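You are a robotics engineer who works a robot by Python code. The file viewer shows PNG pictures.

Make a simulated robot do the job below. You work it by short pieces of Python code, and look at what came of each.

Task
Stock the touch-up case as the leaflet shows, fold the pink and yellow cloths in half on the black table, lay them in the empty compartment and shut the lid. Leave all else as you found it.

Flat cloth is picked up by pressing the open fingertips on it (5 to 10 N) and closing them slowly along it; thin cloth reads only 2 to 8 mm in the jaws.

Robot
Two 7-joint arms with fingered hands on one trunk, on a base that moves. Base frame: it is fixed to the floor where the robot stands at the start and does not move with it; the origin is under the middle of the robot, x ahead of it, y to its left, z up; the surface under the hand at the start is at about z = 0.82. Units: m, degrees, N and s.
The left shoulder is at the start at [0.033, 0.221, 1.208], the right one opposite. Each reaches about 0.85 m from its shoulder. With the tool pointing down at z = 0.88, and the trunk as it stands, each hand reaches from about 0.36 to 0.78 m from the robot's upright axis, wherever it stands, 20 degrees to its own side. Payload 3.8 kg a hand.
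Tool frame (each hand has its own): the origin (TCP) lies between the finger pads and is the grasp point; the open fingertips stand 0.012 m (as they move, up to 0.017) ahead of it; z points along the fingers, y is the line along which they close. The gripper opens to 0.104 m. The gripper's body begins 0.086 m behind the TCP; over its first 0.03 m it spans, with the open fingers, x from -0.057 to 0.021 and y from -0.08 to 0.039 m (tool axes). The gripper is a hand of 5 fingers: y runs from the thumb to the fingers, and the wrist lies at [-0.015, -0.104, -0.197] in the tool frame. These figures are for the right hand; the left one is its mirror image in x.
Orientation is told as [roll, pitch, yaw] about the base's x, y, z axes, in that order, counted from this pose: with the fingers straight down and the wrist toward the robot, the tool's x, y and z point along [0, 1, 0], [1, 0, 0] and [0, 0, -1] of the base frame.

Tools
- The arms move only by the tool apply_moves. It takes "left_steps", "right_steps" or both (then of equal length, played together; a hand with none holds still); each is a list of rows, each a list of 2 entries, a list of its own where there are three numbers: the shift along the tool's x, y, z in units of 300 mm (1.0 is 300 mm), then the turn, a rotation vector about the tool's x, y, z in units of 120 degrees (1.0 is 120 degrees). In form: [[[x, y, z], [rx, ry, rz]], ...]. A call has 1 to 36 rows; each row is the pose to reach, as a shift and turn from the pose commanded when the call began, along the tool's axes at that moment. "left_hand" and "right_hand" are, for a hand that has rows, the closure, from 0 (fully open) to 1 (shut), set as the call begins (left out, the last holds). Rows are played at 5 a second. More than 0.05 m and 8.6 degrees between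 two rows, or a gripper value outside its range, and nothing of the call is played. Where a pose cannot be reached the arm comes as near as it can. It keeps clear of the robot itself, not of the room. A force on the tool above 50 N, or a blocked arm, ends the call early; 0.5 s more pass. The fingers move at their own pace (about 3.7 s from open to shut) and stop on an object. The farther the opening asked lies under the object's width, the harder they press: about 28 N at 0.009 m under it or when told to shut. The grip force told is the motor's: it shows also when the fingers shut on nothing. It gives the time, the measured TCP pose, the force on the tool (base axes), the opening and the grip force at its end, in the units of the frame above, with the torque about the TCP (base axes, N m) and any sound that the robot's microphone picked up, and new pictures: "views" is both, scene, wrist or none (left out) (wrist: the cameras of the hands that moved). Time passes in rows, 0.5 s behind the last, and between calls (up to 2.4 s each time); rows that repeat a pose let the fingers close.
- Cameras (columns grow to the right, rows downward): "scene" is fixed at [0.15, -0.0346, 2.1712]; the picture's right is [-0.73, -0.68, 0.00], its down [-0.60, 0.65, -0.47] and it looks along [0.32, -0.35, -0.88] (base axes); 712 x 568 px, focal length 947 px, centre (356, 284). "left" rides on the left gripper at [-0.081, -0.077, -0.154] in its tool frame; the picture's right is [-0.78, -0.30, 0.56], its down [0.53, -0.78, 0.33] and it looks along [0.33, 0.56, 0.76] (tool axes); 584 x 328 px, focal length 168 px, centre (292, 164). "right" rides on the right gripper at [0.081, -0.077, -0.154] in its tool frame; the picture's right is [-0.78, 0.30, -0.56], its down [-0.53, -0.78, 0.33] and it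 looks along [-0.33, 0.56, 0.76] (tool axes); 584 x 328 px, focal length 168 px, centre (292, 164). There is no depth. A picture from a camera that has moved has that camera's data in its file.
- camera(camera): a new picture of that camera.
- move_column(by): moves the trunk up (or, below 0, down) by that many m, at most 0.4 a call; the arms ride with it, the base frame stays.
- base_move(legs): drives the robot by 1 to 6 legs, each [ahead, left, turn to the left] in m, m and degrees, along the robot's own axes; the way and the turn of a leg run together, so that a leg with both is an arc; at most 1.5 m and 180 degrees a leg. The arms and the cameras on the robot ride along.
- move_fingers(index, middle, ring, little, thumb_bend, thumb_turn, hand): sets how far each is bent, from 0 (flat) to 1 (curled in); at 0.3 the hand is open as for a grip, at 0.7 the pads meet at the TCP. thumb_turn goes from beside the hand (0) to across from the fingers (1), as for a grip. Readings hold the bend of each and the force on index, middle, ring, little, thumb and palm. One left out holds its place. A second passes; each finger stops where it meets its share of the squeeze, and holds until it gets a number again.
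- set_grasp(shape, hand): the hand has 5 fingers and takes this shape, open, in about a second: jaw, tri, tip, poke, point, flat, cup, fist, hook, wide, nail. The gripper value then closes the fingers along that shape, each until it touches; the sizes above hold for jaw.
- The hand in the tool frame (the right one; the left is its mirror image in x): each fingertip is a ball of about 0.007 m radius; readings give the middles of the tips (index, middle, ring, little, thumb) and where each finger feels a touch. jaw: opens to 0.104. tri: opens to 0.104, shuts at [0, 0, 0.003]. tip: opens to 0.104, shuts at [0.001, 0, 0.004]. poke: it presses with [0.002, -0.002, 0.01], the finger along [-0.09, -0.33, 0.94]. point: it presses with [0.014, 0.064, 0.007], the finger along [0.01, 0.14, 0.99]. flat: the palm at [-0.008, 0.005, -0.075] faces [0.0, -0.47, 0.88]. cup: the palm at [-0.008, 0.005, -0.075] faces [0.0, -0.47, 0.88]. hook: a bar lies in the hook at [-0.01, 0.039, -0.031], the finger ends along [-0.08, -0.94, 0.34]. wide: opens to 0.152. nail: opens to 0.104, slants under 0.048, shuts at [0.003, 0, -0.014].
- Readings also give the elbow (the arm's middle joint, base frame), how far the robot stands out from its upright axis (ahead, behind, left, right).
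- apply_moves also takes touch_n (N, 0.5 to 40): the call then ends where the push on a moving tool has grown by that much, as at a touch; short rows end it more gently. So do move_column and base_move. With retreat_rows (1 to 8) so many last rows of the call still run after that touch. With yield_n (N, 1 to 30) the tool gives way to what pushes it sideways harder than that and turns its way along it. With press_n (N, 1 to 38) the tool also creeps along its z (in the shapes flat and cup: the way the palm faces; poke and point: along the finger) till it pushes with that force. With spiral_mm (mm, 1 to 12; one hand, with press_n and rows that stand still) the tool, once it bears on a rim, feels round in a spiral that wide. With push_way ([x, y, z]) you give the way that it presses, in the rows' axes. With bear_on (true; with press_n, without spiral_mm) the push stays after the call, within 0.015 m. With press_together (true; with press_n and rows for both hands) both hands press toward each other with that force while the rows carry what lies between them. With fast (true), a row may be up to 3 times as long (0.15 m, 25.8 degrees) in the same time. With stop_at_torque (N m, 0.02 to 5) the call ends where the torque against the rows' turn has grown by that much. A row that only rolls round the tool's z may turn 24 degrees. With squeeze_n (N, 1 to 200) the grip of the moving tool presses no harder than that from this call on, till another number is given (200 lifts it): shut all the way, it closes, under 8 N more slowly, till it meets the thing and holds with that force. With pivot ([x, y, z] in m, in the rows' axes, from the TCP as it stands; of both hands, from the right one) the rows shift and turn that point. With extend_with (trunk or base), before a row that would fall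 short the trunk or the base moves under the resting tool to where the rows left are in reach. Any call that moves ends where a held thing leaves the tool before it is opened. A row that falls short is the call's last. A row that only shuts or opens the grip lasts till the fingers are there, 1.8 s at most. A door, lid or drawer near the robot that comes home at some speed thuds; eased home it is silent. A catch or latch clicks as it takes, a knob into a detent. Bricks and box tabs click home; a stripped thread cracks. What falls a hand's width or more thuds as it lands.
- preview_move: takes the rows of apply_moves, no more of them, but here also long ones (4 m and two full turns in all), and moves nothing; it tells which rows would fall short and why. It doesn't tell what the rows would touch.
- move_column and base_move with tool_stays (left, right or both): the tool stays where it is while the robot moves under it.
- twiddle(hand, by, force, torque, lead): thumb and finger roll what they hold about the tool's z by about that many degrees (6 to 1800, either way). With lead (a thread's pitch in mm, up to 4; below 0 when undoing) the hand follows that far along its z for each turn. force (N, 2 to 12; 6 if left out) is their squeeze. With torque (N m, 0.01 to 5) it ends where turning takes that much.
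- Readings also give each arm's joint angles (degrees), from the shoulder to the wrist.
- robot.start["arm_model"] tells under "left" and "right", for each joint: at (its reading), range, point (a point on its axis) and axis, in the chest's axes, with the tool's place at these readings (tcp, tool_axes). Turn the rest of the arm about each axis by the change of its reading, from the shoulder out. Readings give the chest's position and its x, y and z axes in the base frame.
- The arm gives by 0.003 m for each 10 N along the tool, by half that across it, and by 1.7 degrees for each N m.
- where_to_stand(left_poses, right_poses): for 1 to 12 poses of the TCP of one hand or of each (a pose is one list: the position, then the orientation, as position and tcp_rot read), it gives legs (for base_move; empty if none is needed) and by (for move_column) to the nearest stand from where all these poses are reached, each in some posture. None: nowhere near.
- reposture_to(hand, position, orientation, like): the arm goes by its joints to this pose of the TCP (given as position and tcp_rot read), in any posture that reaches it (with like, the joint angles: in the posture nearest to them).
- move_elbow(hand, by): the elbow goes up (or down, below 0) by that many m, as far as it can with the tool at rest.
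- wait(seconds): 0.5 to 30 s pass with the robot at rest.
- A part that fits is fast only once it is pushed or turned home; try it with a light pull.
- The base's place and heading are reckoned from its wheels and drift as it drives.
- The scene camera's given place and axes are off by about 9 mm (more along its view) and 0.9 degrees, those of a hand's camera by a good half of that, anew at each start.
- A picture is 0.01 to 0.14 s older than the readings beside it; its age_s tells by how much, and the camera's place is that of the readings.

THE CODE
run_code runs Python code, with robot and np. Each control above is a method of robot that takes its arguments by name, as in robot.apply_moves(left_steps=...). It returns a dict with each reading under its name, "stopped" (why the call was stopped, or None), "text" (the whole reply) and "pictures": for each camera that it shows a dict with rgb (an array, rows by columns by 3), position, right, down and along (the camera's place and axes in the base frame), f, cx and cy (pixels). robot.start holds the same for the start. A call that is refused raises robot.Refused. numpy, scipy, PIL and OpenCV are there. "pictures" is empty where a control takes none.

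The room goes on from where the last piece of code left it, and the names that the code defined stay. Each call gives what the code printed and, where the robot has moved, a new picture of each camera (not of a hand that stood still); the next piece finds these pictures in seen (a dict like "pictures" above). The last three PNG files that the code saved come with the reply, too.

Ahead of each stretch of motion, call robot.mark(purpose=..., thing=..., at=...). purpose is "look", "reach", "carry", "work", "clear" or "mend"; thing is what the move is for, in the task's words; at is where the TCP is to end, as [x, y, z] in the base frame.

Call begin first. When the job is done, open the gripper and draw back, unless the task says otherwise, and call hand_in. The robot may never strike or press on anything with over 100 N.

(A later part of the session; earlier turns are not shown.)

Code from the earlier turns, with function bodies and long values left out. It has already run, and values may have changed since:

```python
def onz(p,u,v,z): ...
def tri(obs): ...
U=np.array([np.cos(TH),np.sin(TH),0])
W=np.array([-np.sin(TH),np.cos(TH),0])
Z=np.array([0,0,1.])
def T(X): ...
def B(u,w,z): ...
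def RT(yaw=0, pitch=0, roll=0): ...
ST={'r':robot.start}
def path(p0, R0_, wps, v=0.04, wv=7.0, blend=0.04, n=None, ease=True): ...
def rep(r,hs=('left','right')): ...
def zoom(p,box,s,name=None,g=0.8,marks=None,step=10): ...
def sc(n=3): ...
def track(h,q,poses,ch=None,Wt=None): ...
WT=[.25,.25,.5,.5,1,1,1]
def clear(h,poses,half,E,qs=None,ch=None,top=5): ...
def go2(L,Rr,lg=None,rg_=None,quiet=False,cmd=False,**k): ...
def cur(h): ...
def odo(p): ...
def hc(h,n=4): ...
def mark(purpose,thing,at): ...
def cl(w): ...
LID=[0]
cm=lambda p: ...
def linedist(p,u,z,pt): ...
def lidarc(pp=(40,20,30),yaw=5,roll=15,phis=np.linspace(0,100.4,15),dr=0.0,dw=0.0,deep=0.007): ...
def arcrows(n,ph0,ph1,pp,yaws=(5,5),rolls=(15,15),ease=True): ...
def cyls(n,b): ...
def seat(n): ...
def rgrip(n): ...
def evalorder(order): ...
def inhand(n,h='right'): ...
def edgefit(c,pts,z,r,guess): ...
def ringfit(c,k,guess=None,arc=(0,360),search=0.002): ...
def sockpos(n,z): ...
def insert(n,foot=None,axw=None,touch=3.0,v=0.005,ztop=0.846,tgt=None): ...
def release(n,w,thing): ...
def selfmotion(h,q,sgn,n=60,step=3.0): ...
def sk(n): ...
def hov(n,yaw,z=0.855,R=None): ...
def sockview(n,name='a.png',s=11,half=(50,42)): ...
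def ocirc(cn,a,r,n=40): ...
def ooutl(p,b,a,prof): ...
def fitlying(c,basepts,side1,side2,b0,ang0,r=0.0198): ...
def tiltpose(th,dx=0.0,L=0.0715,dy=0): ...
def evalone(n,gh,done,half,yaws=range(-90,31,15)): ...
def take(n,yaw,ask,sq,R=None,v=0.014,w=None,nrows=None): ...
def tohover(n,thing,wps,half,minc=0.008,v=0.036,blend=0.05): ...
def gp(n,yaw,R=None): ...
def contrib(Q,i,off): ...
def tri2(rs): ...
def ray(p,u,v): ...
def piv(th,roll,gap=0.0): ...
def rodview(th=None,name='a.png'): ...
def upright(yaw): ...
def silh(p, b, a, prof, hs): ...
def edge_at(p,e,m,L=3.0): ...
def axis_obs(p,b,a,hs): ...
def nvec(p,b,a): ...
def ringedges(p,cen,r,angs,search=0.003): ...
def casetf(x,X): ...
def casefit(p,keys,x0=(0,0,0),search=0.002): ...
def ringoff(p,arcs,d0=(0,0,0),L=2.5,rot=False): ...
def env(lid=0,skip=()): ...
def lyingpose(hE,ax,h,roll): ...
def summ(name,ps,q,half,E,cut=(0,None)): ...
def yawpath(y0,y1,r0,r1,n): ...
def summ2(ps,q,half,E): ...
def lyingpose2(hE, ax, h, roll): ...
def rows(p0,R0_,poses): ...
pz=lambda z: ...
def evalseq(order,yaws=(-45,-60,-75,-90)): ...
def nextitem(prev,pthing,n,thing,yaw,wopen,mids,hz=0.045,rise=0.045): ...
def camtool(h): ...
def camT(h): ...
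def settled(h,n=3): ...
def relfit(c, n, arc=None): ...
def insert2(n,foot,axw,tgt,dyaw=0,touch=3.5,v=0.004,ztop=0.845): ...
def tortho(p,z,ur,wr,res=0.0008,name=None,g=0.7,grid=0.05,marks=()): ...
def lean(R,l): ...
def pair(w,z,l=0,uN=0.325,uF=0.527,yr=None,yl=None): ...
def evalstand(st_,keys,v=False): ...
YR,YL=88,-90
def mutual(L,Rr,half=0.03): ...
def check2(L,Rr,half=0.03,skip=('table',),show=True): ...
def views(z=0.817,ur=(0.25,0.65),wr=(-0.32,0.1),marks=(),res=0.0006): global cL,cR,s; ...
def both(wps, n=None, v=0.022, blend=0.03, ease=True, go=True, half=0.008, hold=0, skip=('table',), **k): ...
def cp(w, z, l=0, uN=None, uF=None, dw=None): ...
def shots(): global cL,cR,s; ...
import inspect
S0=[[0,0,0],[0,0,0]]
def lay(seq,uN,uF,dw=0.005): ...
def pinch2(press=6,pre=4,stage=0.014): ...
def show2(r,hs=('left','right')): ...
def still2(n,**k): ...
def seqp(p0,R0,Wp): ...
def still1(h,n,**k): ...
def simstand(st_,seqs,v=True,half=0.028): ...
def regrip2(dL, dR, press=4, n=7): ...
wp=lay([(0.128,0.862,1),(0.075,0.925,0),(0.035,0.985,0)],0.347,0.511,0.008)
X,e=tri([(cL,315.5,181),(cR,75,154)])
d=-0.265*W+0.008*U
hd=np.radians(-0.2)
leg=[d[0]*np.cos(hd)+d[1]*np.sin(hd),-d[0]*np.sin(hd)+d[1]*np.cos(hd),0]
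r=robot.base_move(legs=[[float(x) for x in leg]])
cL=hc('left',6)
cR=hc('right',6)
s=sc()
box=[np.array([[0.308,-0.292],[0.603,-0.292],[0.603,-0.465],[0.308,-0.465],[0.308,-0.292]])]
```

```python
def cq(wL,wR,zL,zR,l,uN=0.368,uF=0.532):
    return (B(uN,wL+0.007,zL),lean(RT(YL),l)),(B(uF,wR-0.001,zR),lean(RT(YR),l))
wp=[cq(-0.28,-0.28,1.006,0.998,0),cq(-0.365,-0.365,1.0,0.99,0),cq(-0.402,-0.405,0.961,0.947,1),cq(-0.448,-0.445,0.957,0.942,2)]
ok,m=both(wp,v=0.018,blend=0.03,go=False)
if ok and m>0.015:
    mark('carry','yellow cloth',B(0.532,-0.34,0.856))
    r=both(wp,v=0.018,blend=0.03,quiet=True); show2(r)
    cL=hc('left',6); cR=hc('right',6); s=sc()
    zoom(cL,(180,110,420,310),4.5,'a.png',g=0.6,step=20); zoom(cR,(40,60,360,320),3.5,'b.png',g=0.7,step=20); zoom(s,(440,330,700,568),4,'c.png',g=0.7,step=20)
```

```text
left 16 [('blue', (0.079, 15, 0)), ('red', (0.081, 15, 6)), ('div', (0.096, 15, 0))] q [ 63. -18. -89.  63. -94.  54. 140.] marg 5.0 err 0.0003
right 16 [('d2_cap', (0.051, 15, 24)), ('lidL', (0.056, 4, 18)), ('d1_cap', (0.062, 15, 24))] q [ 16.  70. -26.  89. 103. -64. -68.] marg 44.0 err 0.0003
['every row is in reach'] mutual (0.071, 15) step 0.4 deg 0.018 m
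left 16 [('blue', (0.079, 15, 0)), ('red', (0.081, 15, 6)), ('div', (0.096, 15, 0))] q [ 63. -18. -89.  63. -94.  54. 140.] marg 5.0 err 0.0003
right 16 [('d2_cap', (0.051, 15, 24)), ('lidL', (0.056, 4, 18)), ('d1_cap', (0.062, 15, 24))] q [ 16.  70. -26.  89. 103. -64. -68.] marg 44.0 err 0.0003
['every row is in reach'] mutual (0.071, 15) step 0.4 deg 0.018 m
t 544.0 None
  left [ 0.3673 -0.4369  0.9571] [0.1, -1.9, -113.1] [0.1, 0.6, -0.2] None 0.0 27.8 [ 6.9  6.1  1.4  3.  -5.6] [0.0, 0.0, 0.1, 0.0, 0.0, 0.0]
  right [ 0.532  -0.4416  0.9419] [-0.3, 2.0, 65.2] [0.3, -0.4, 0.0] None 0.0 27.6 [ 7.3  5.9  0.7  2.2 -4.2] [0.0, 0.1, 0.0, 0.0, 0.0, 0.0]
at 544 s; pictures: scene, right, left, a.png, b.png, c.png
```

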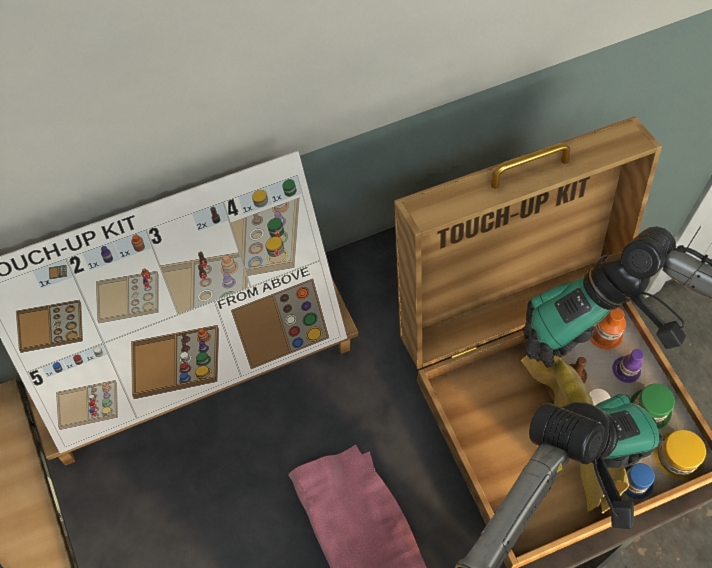

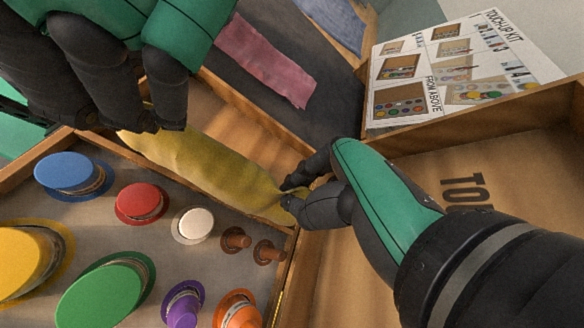

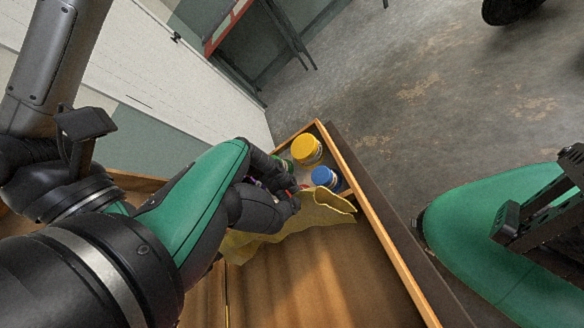

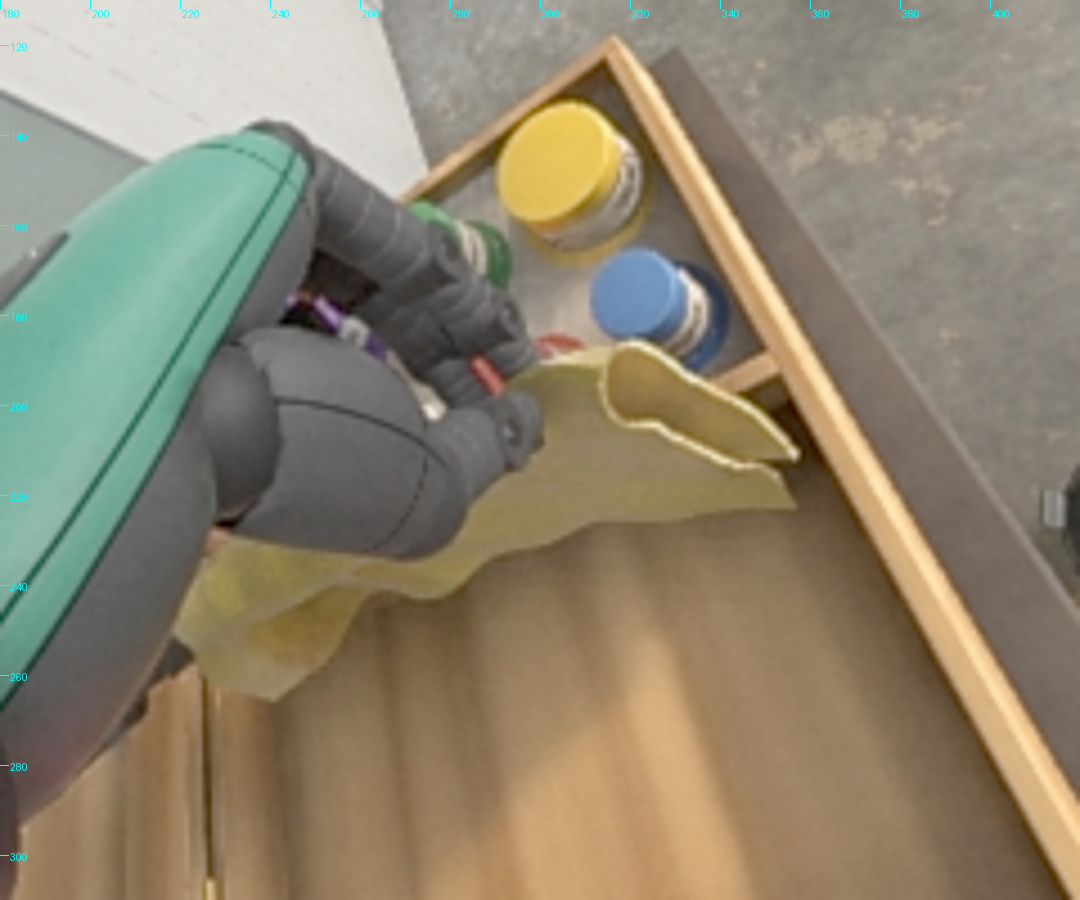

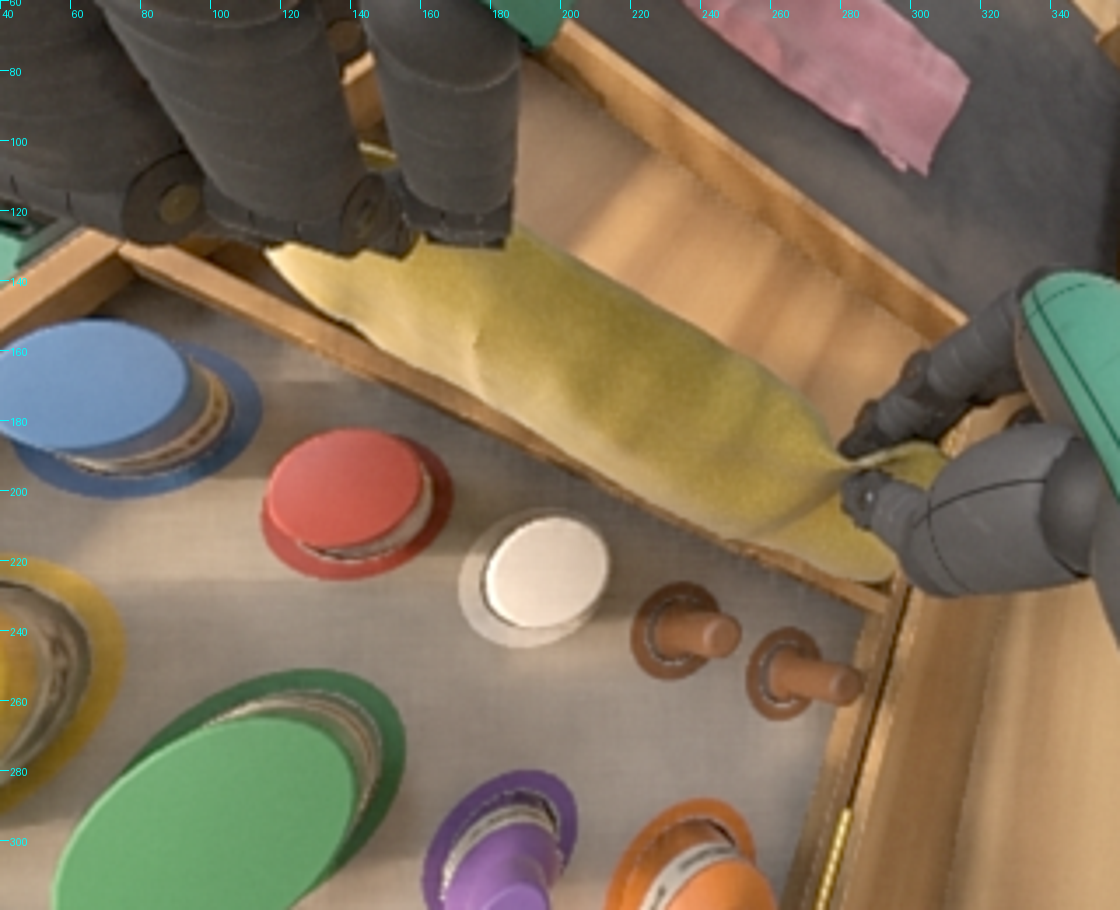

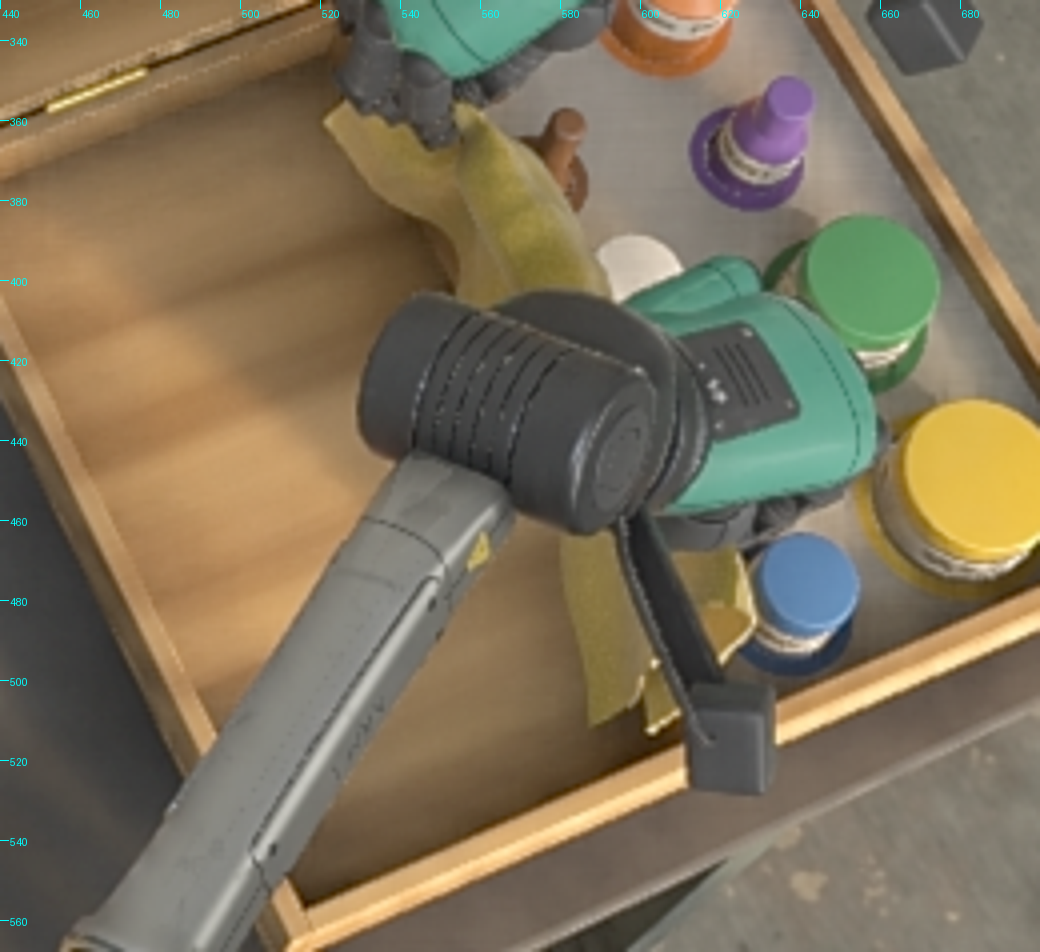

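```python
def shifted(p,d):
    q=dict(p); q['position']=np.array(p['position'])+d; return q
cLs=shifted(cL,-U*0.004-W*0.007-Z*0.002)
for a,b in (((356.5,222.5),(588,511)),((357,211),(602,513)),((241,265.5),(521.5,360.5))):
    X,e=tri([(cLs,*a),(s,*b)]); print(T(X),e,[T(onz(s,*b,z))[:2] for z in (0.825,0.84)])
tortho(cL,0.825,(0.28,0.64),(-0.50,-0.26),0.0004,'a.png');tortho(s,0.823,(0.28,0.64),(-0.50,-0.26),0.0004,'b.png');
```

```text
[ 0.3364 -0.4196  0.8277] [array([0.4, 0. ]), array([-0. , -0.4])] [array([ 0.3363, -0.4202]), array([ 0.3343, -0.4152])]
[ 0.3236 -0.4293  0.8479] [array([0.5, 0. ]), array([-0. , -0.5])] [array([ 0.3258, -0.4369]), array([ 0.3239, -0.4317])]
[ 0.5699 -0.4346  0.8525] [array([-0.2, -0.3]), array([-0.4,  0.3])] [array([ 0.5787, -0.4451]), array([ 0.574 , -0.4398])]
at 544 s; pictures: a.png, b.png
```

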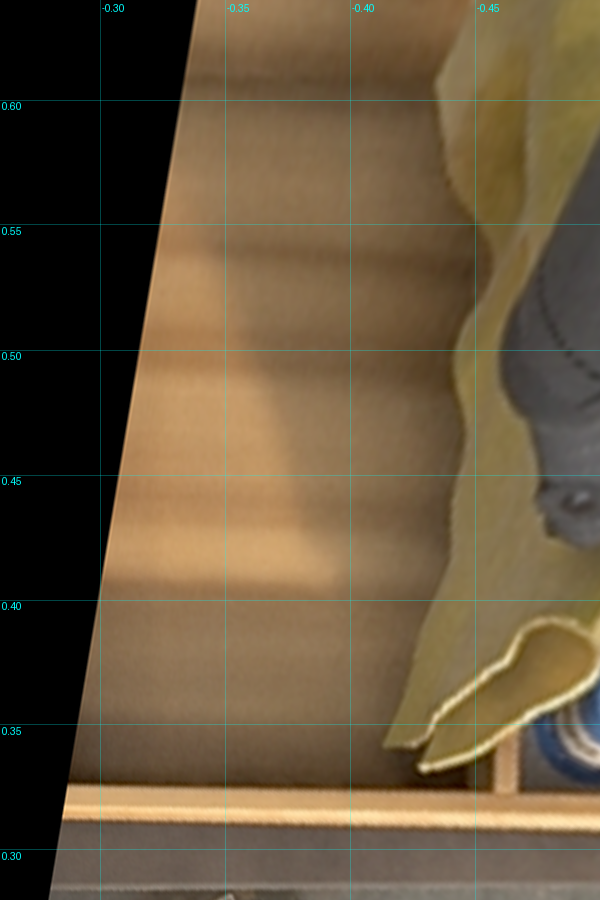

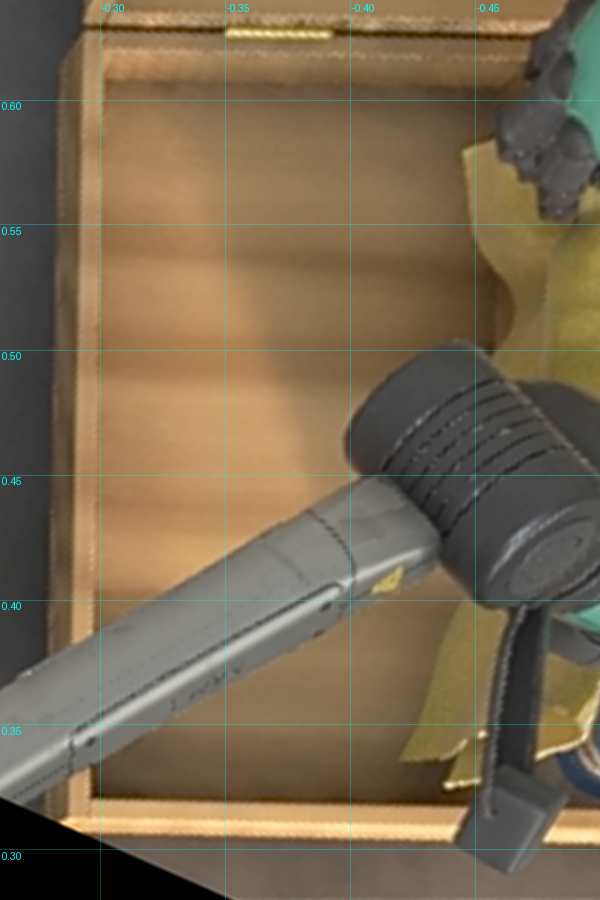

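```python
k=dict(uN=0.372,uF=0.532)
wp=[cq(-0.425,-0.438,0.952,0.923,4,**k),cq(-0.392,-0.41,0.940,0.909,7,**k),cq(-0.361,-0.376,0.918,0.893,10,**k),cq(-0.337,-0.35,0.886,0.873,12,**k),cq(-0.329,-0.339,0.860,0.857,13,**k)]
ok,m=both(wp,v=0.014,blend=0.02,go=False,half=0.02)
if ok and m>0.006:
    r=both(wp,v=0.014,blend=0.02,half=0.02,quiet=True); show2(r)
    cL=hc('left',6); cR=hc('right',6); s=sc()
    zoom(cL,(200,110,400,290),5,'a.png',g=0.6,step=20); tortho(cR,0.826,(0.28,0.64),(-0.52,-0.24),0.0004,'b.png');tortho(s,0.824,(0.28,0.64),(-0.52,-0.24),0.0004,'c.png');
```

```text
left 14 [('cL', (-0.005, 13, 24)), ('floor', (0.02, 13, 24)), ('cF', (0.051, 13, 0))] q [ 55.   2. -91.  65. -74.  45. 108.] marg 6.0 err 0.0003
right 14 [('cL', (0.007, 13, 1)), ('floor', (0.017, 13, 0)), ('cB', (0.022, 13, 18))] q [ 27.  46. -36.  82.  71. -68. -52.] marg 47.0 err 0.0003
['every row is in reach'] mutual (0.069, 1) step 1.2 deg 0.015 m
at 544 s; pictures: scene
```

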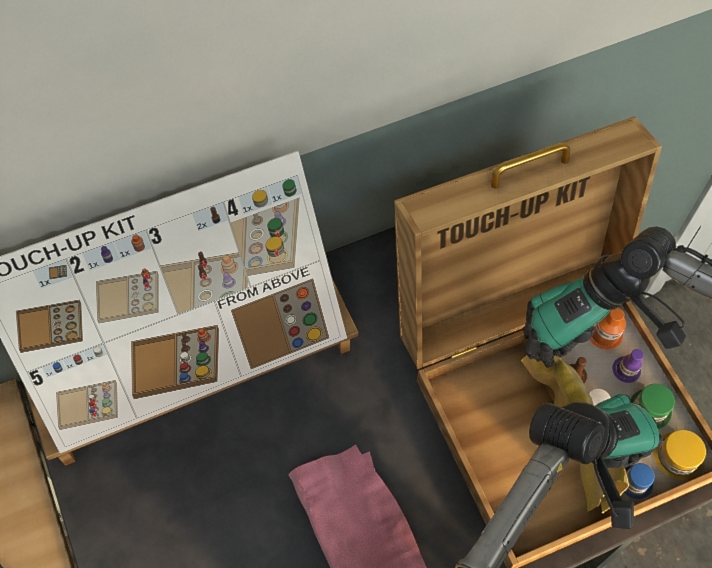

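```python
E=env(LID[0],('table',)); print(E['cL'],E['floor'])
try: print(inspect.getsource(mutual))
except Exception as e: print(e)
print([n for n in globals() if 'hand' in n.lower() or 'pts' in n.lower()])
for wL,z,l in ((-0.329,0.86,13),(-0.331,0.866,10),(-0.333,0.862,8),(-0.333,0.866,12),(-0.335,0.86,8)):
    P=cq(wL,-0.339,z,0.857,l,**k)[0]; P=(P[0]-W*0.008,P[1])
    o=track('left',ST['r']['left_joint angles'],[P]*3,Wt=WT)
    print(wL,z,l,[clear('left',[P],hf,E,[o[-1][0]],top=1) for hf in (0.008,0.017)])
```

```text
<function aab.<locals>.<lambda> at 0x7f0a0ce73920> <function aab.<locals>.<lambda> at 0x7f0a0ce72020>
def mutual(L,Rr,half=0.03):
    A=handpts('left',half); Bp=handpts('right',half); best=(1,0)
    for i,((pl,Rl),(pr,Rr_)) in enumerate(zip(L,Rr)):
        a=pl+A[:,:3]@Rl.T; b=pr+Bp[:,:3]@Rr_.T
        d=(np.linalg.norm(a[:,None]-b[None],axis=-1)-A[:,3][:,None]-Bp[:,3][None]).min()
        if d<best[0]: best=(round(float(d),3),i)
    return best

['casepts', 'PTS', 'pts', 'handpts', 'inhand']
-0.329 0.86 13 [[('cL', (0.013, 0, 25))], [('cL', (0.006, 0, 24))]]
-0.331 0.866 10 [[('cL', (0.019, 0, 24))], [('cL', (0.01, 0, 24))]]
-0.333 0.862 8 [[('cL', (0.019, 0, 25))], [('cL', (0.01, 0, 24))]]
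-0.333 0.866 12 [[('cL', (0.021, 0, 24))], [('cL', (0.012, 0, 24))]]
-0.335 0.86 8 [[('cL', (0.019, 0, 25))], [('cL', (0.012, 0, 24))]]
at 544 s; pictures: none, as the robot has not moved
```

```python
wp[-1]=cq(-0.331,-0.339,0.863,0.858,11,**k); wp[-2]=cq(-0.338,-0.35,0.887,0.873,11,**k)
r=both(wp,v=0.014,blend=0.02,half=0.008,quiet=True); show2(r)
cL=hc('left',6); cR=hc('right',6); s=sc()
zoom(cL,(200,110,400,290),5,'a.png',g=0.6,step=20); tortho(cR,0.826,(0.28,0.64),(-0.52,-0.24),0.0004,'b.png');tortho(s,0.824,(0.28,0.64),(-0.52,-0.24),0.0004,'c.png');
```

```text
left 14 [('cL', (0.01, 13, 24)), ('floor', (0.026, 13, 24)), ('cF', (0.051, 13, 0))] q [ 56.   1. -91.  66. -77.  46. 112.] marg 6.0 err 0.0003
right 14 [('cL', (0.016, 13, 1)), ('floor', (0.021, 13, 0)), ('cB', (0.025, 13, 18))] q [ 27.  47. -36.  82.  73. -66. -54.] marg 47.0 err 0.0002
['every row is in reach'] mutual (0.069, 1) step 1.2 deg 0.014 m
t 547.4 None
  left [ 0.3717 -0.3204  0.8627] [-0.2, -11.2, -113.0] [0.1, 0.5, 0.3] None 0.0 28.0 [ 6.9  6.1  1.4  3.  -5.6] [0.0, 0.0, 0.1, 0.1, 0.0, 0.0]
  right [ 0.5318 -0.3368  0.8581] [0.0, 11.0, 64.9] [0.1, -0.6, 0.0] None 0.0 28.3 [ 7.3  5.9  0.7  2.2 -4.2] [0.0, 0.1, 0.0, 0.1, 0.0, 0.1]
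at 547 s; pictures: scene, right, left, a.png, b.png, c.png
```

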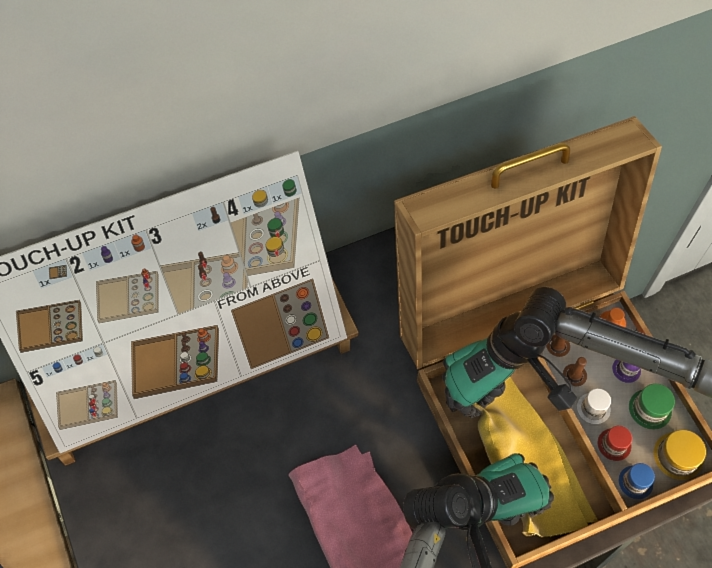

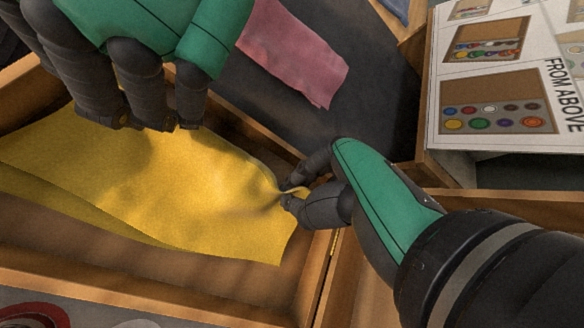

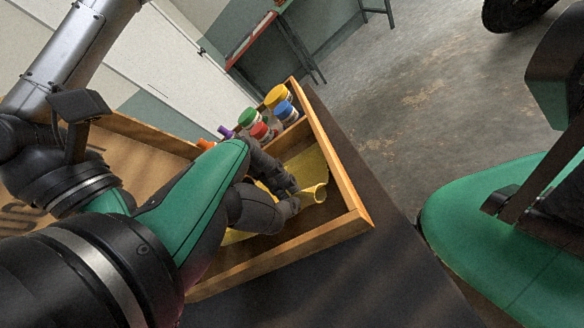

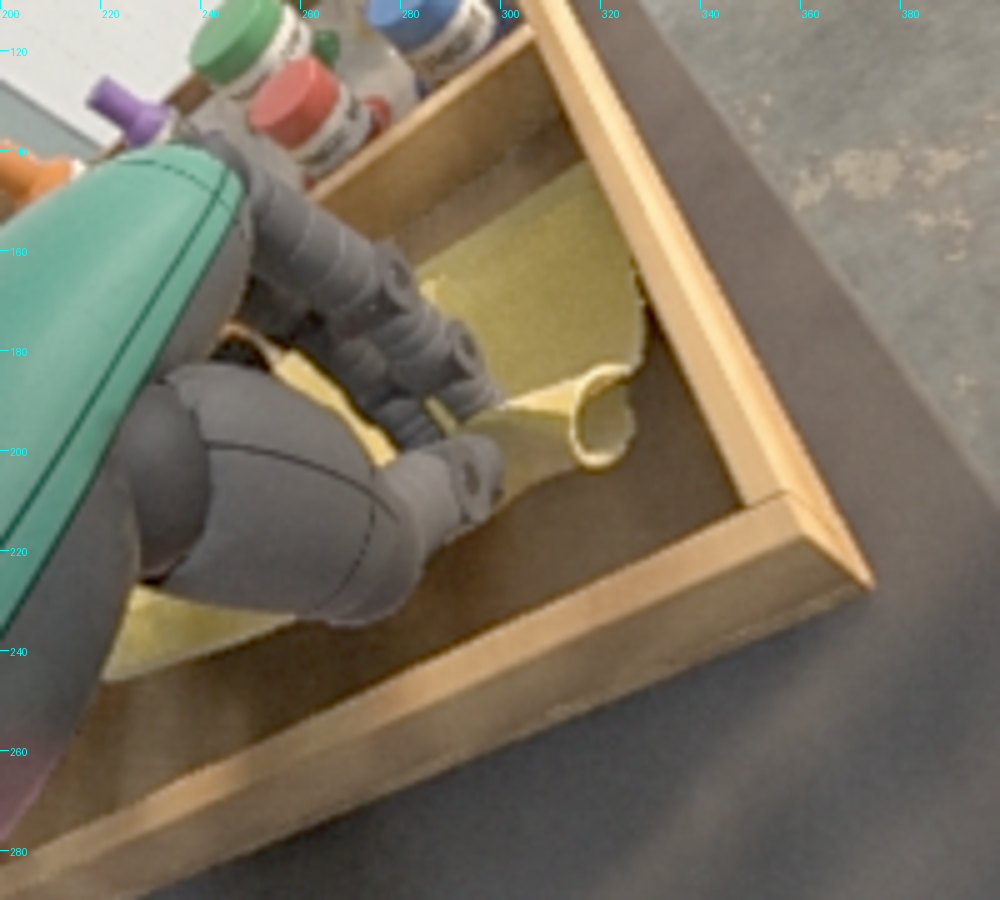

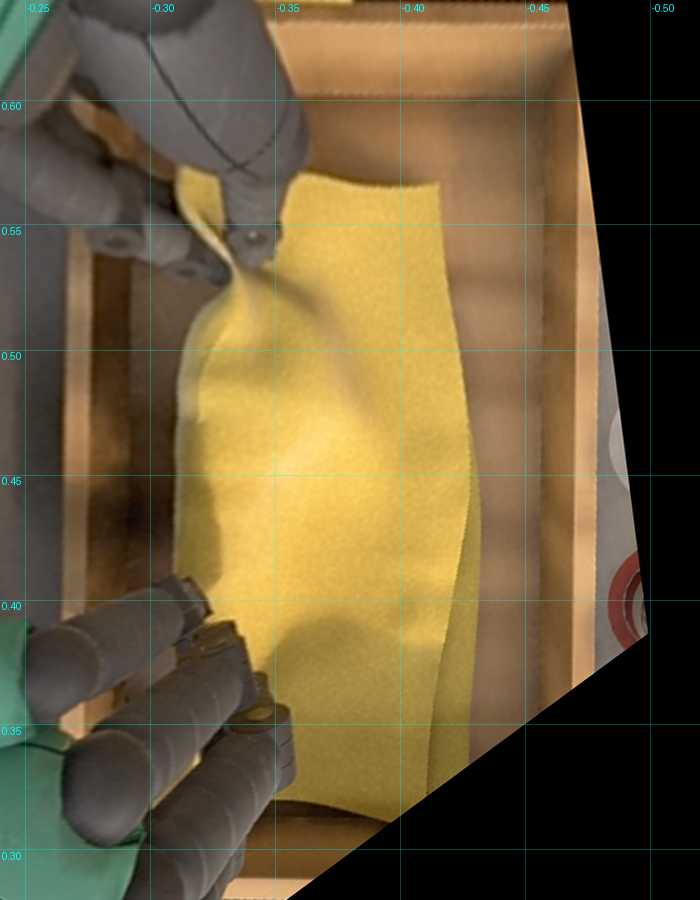

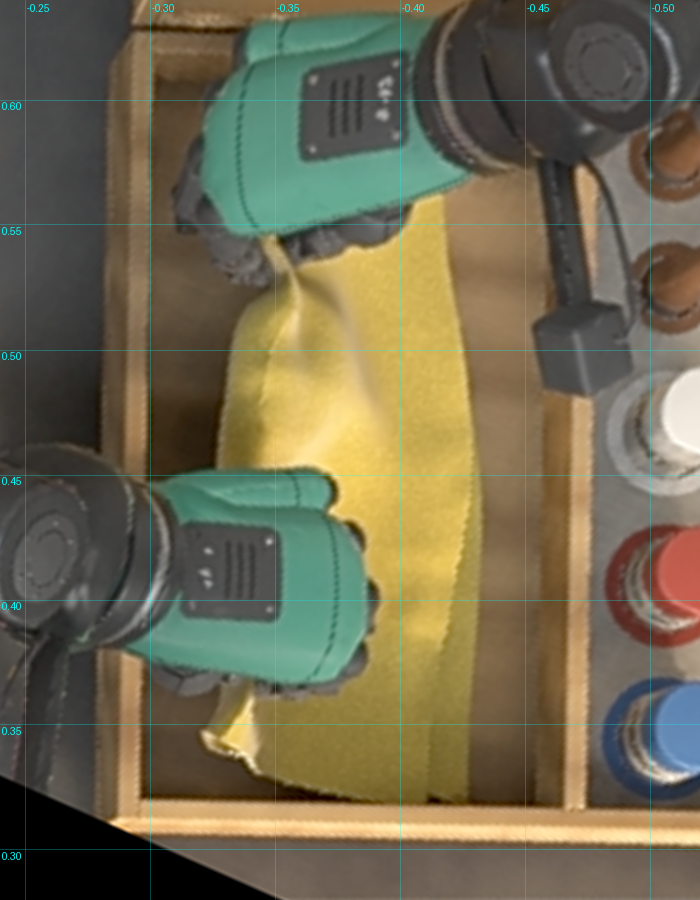

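```python
pL,RL=cur('left'); pR,RR=cur('right')
mark('clear','yellow cloth',pR+Z*0.06)
Lw=[(pL+Z*0.055-W*0.002,lean(RT(YL),9)),(B(0.35,-0.12,0.925),lean(RT(YL),3)),(B(0.342,-0.055,0.885),lean(RT(YL),1))]
Rw=[(pR+Z*0.06,lean(RT(YR),9)),(B(0.527,-0.125,0.925),lean(RT(YR),3)),(B(0.524,-0.063,0.885),lean(RT(YR),1))]
Rr=path(pR,RR,Rw,v=0.03,blend=0.03); L=path(pL,RL,Lw,n=len(Rr),blend=0.03)
ok,m=check2(L,Rr,0.017,('table',))
r=robot.apply_moves(left_steps=[S0],right_steps=[S0],left_hand=cl(0.02),right_hand=cl(0.024)); ST['r']=r; show2(r)
mark('reach','pink cloth',Rw[-1][0])
r=go2(L[:3],Rr[:3],quiet=True) if False else go2(L,Rr,quiet=True); show2(r)
cL=hc('left',6); cR=hc('right',6); s=sc()
tL=T(cur('left')[0]); tR=T(cur('right')[0])
tortho(cL,0.82,(0.26,0.60),(-0.22,0.04),0.0004,'a.png',marks=[tL[:2]],g=0.6); tortho(cR,0.82,(0.26,0.60),(-0.22,0.04),0.0004,'b.png',marks=[tR[:2]]);tortho(s,0.824,(0.28,0.64),(-0.52,-0.24),0.0004,'c.png');
```

```text
left 14 [('cL', (0.009, 0, 24)), ('floor', (0.034, 0, 24)), ('cF', (0.055, 0, 0))] q [ 55.  36. -78.  85. -80.  64. 103.] marg 25.0 err 0.0002
right 14 [('cL', (0.019, 0, 1)), ('cB', (0.03, 0, 18)), ('floor', (0.03, 0, 0))] q [ 47.  14. -49.  58.  64. -58. -43.] marg 37.0 err 0.0002
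['every row is in reach'] mutual (0.081, 1) step 1.1 deg 0.029 m
t 548.5 None
  left [ 0.3717 -0.3203  0.8629] [-0.2, -11.2, -113.0] [0.0, 0.4, 0.4] [0.09, 0.42, 0.3] 0.0198 0.0 [ 17.7  18.5  16.4  19.  -18.7] [0.0, 0.1, 0.0, 0.1, 0.0, 0.0]
  right [ 0.5316 -0.3367  0.8583] [-0.1, 11.0, 64.9] [0.2, -0.6, -0.1] [0.21, -0.58, -0.06] 0.0264 0.1 [ 19.1  20.1  20.1  20.6 -20.2] [0.0, 0.0, 0.1, 0.0, 0.0, 0.0]
t 551.9 None
  left [ 0.34   -0.0517  0.8853] [0.0, -1.1, -112.7] [0.2, 0.3, 0.2] None 0.0198 0.1 [ 17.7  18.5  16.4  19.  -18. ] [0.0, 0.0, 0.1, 0.1, 0.0, 0.0]
  right [ 0.5231 -0.0599  0.8844] [0.1, 1.3, 65.1] [0.4, -0.5, 0.2] None 0.026 0.0 [ 19.1  18.4  20.1  20.6 -20.2] [0.1, 0.0, 0.1, 0.0, 0.1, 0.0]
at 552 s; pictures: scene, right, left, a.png, b.png, c.png
```

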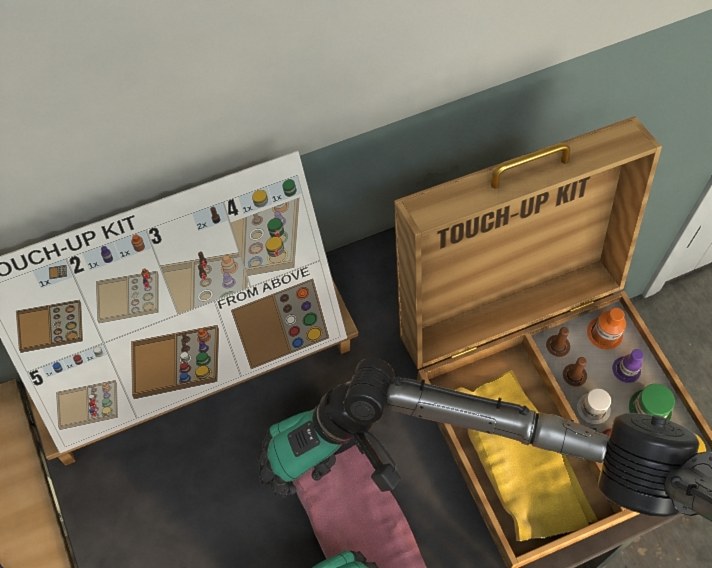

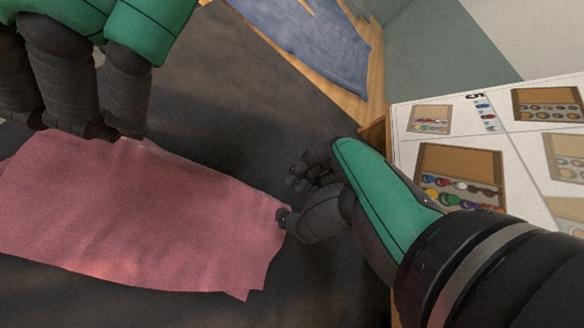

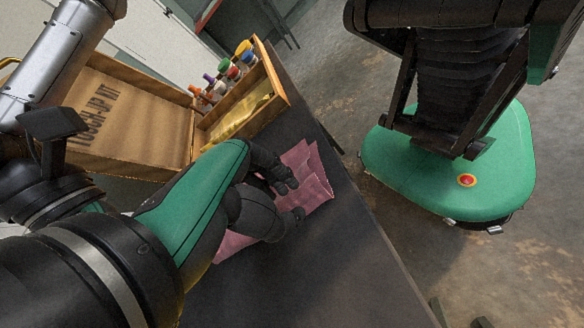

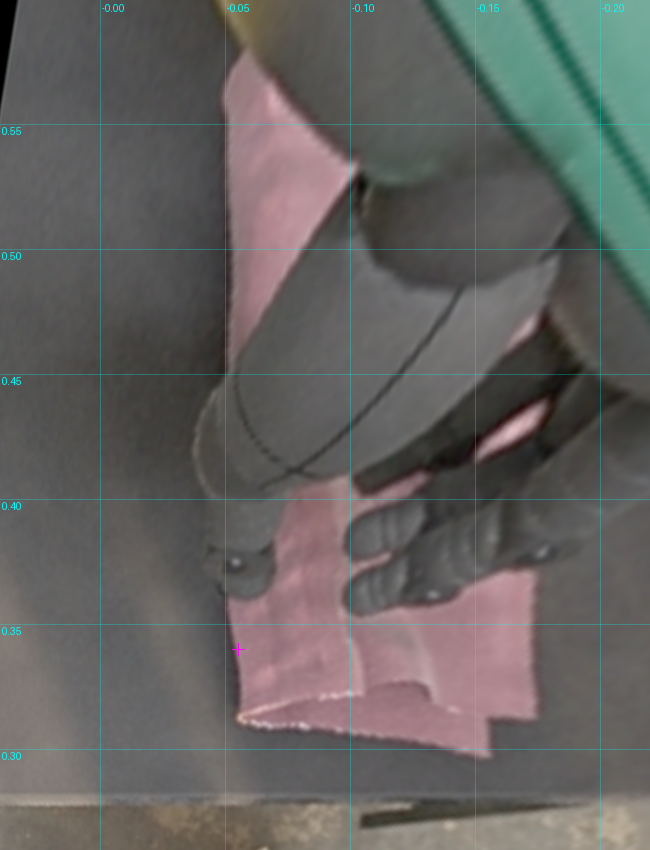

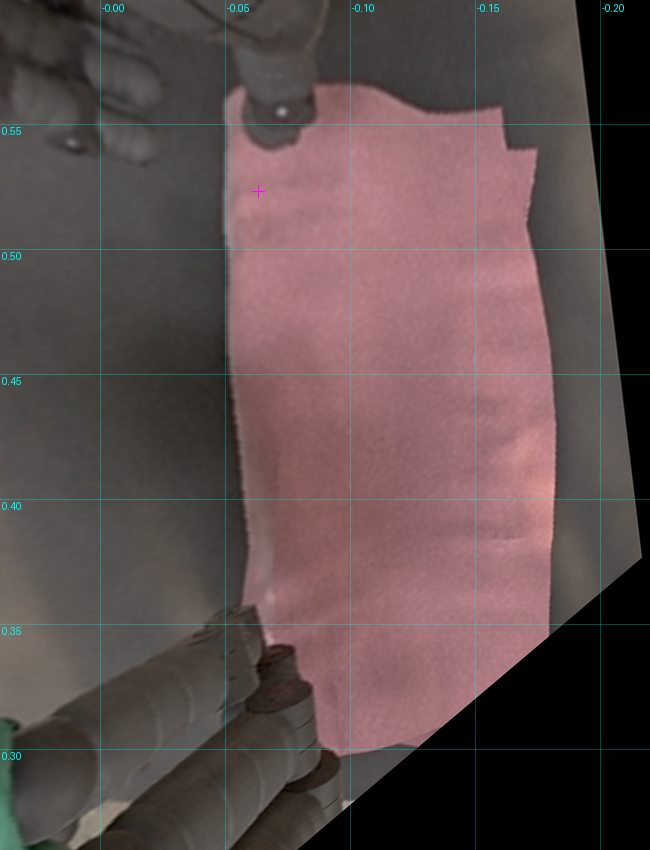

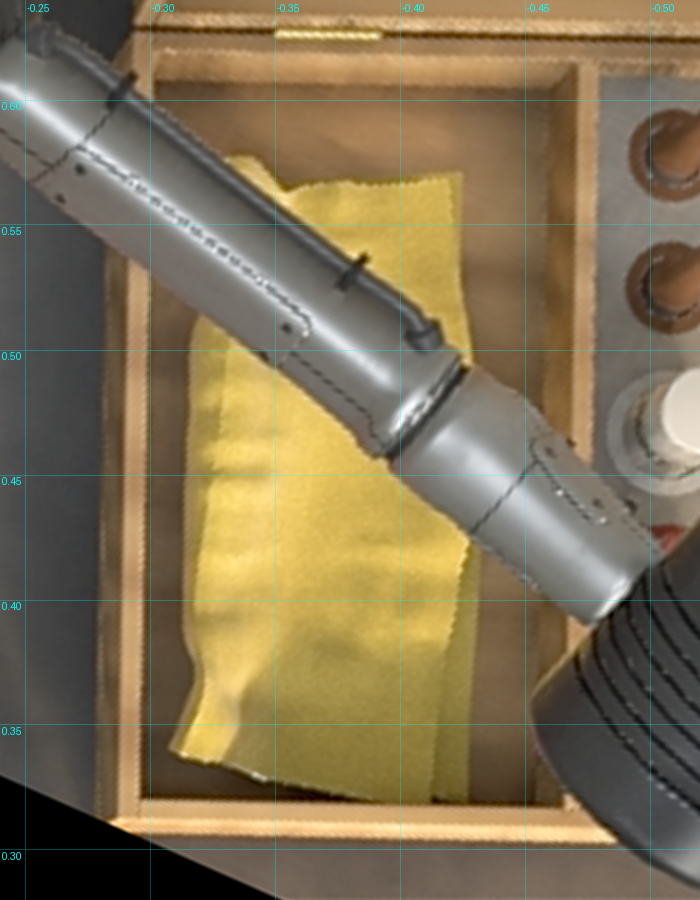

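```python
PL=B(0.346,-0.068,0.8325); PR=B(0.524,-0.0635,0.8315)
wp=[((PL+Z*0.032,lean(RT(YL),1)),(PR+Z*0.03,lean(RT(YR),1))),((PL,lean(RT(YL),1)),(PR,lean(RT(YR),1)))]
mark('reach','pink cloth',PR)
r=both(wp,v=0.0075,blend=0.012,half=0.033,quiet=True,lg=cl(0.05),rg_=cl(0.043))
r=still2(3,press_n=4)
cL=hc('left',6); cR=hc('right',6)
zoom(cL,(220,110,380,270),6,'a.png',g=0.55,step=20); zoom(cR,(200,120,360,280),6,'b.png',g=0.6,step=20)
```

```text
left 10 [('cL', (0.159, 9, 3)), ('cF', (0.162, 9, 3)), ('floor', (0.17, 9, 3))] q [ 55.  31. -85.  76. -77.  58.  98.] marg 53.0 err 0.0001
right 10 [('leaflet', (0.099, 6, 38)), ('shelf', (0.101, 6, 38)), ('lidL', (0.108, 8, 44))] q [ 46.   9. -48.  46.  66. -53. -52.] marg 32.0 err 0.0001
['every row is in reach'] mutual (0.08, 4) step 0.1 deg 0.007 m
t 555.3 None
  left [ 0.3465 -0.0649  0.8312] [0.0, -1.1, -113.2] [0.5, 1.4, 4.8] [0.22, 1.02, 3.28] 0.0493 0.1 [ 31.6  31.6  32.1  33.7 -32.7] [0.0, 0.0, 0.0, 0.0, 2.4, 0.0]
  right [ 0.5241 -0.0587  0.8288] [-0.2, 0.9, 65.0] [0.1, -0.6, 3.1] [0.31, -0.51, 1.32] 0.0428 0.1 [ 27.5  27.7  28.7  30.9 -29. ] [0.0, 0.0, 0.0, 0.0, 0.0, 0.0]
at 555 s; pictures: scene, right, left, a.png, b.png
```

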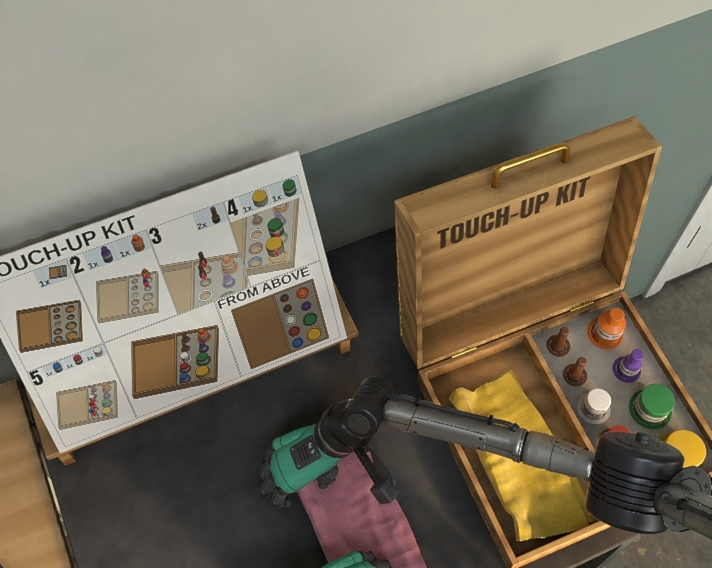

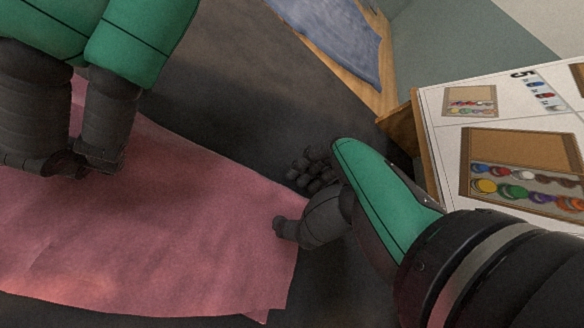

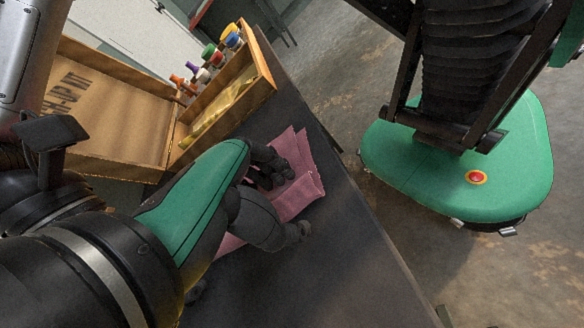

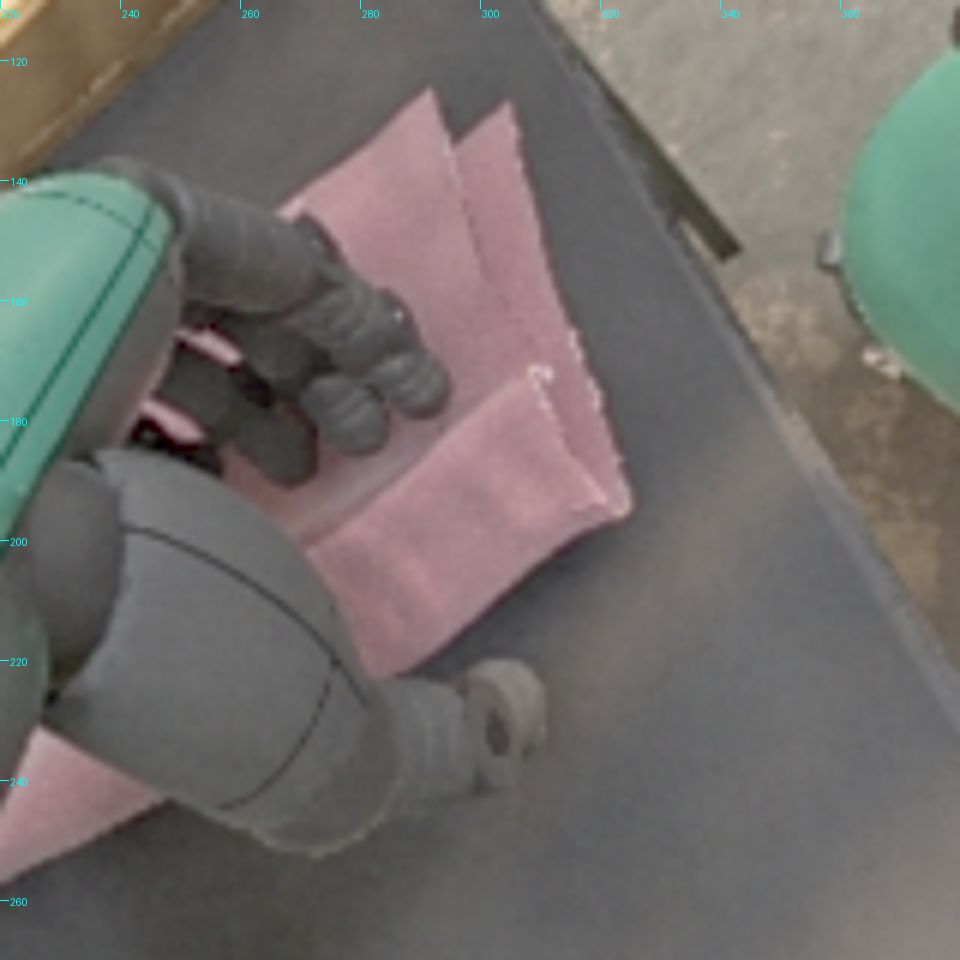

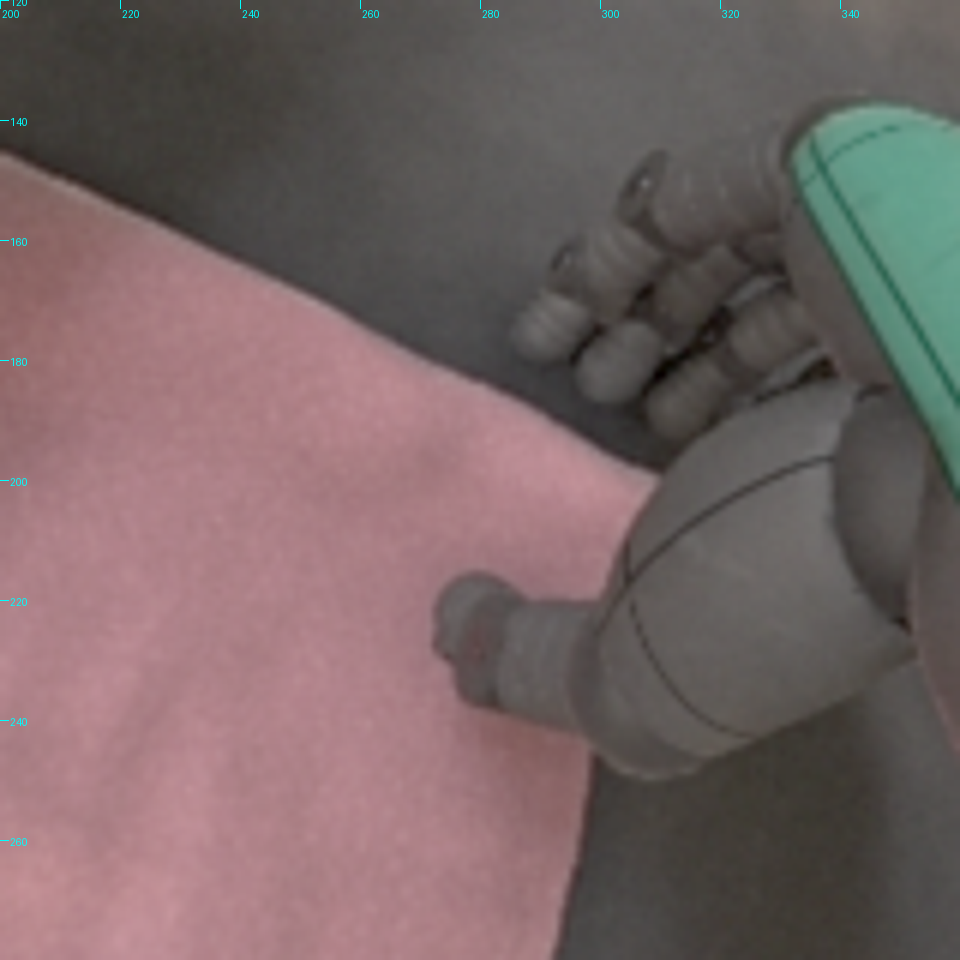

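```python
mark('reach','pink cloth',PR-W*0.026)
r=regrip2(-0.016,-0.026,press=4.5,n=7)
cL=hc('left',6); cR=hc('right',6)
zoom(cL,(220,110,380,270),6,'a.png',g=0.55,step=20); zoom(cR,(200,120,360,280),6,'b.png',g=0.6,step=20)
tortho(cR,0.82,(0.26,0.60),(-0.22,0.02),0.0004,'c.png',g=0.7,grid=0.05);
```

```text
t 557.4 None
  left [ 0.3463 -0.0801  0.8312] [0.2, -0.8, -113.2] [1.0, 2.7, 5.7] None 0.0053 1.5 [  6.3   9.2   4.7   5.6 -10.1] [0.1, 0.0, 0.0, 0.0, 0.0, 0.1]
  right [ 0.5237 -0.0833  0.8285] [-0.2, 0.6, 65.0] [1.5, 2.2, 5.6] None 0.0074 1.6 [10.3  8.8  4.6  7.6 -6.5] [3.0, 0.0, 0.0, 0.0, 0.0, 0.0]
at 558 s; pictures: scene, right, left, a.png, b.png, c.png
```

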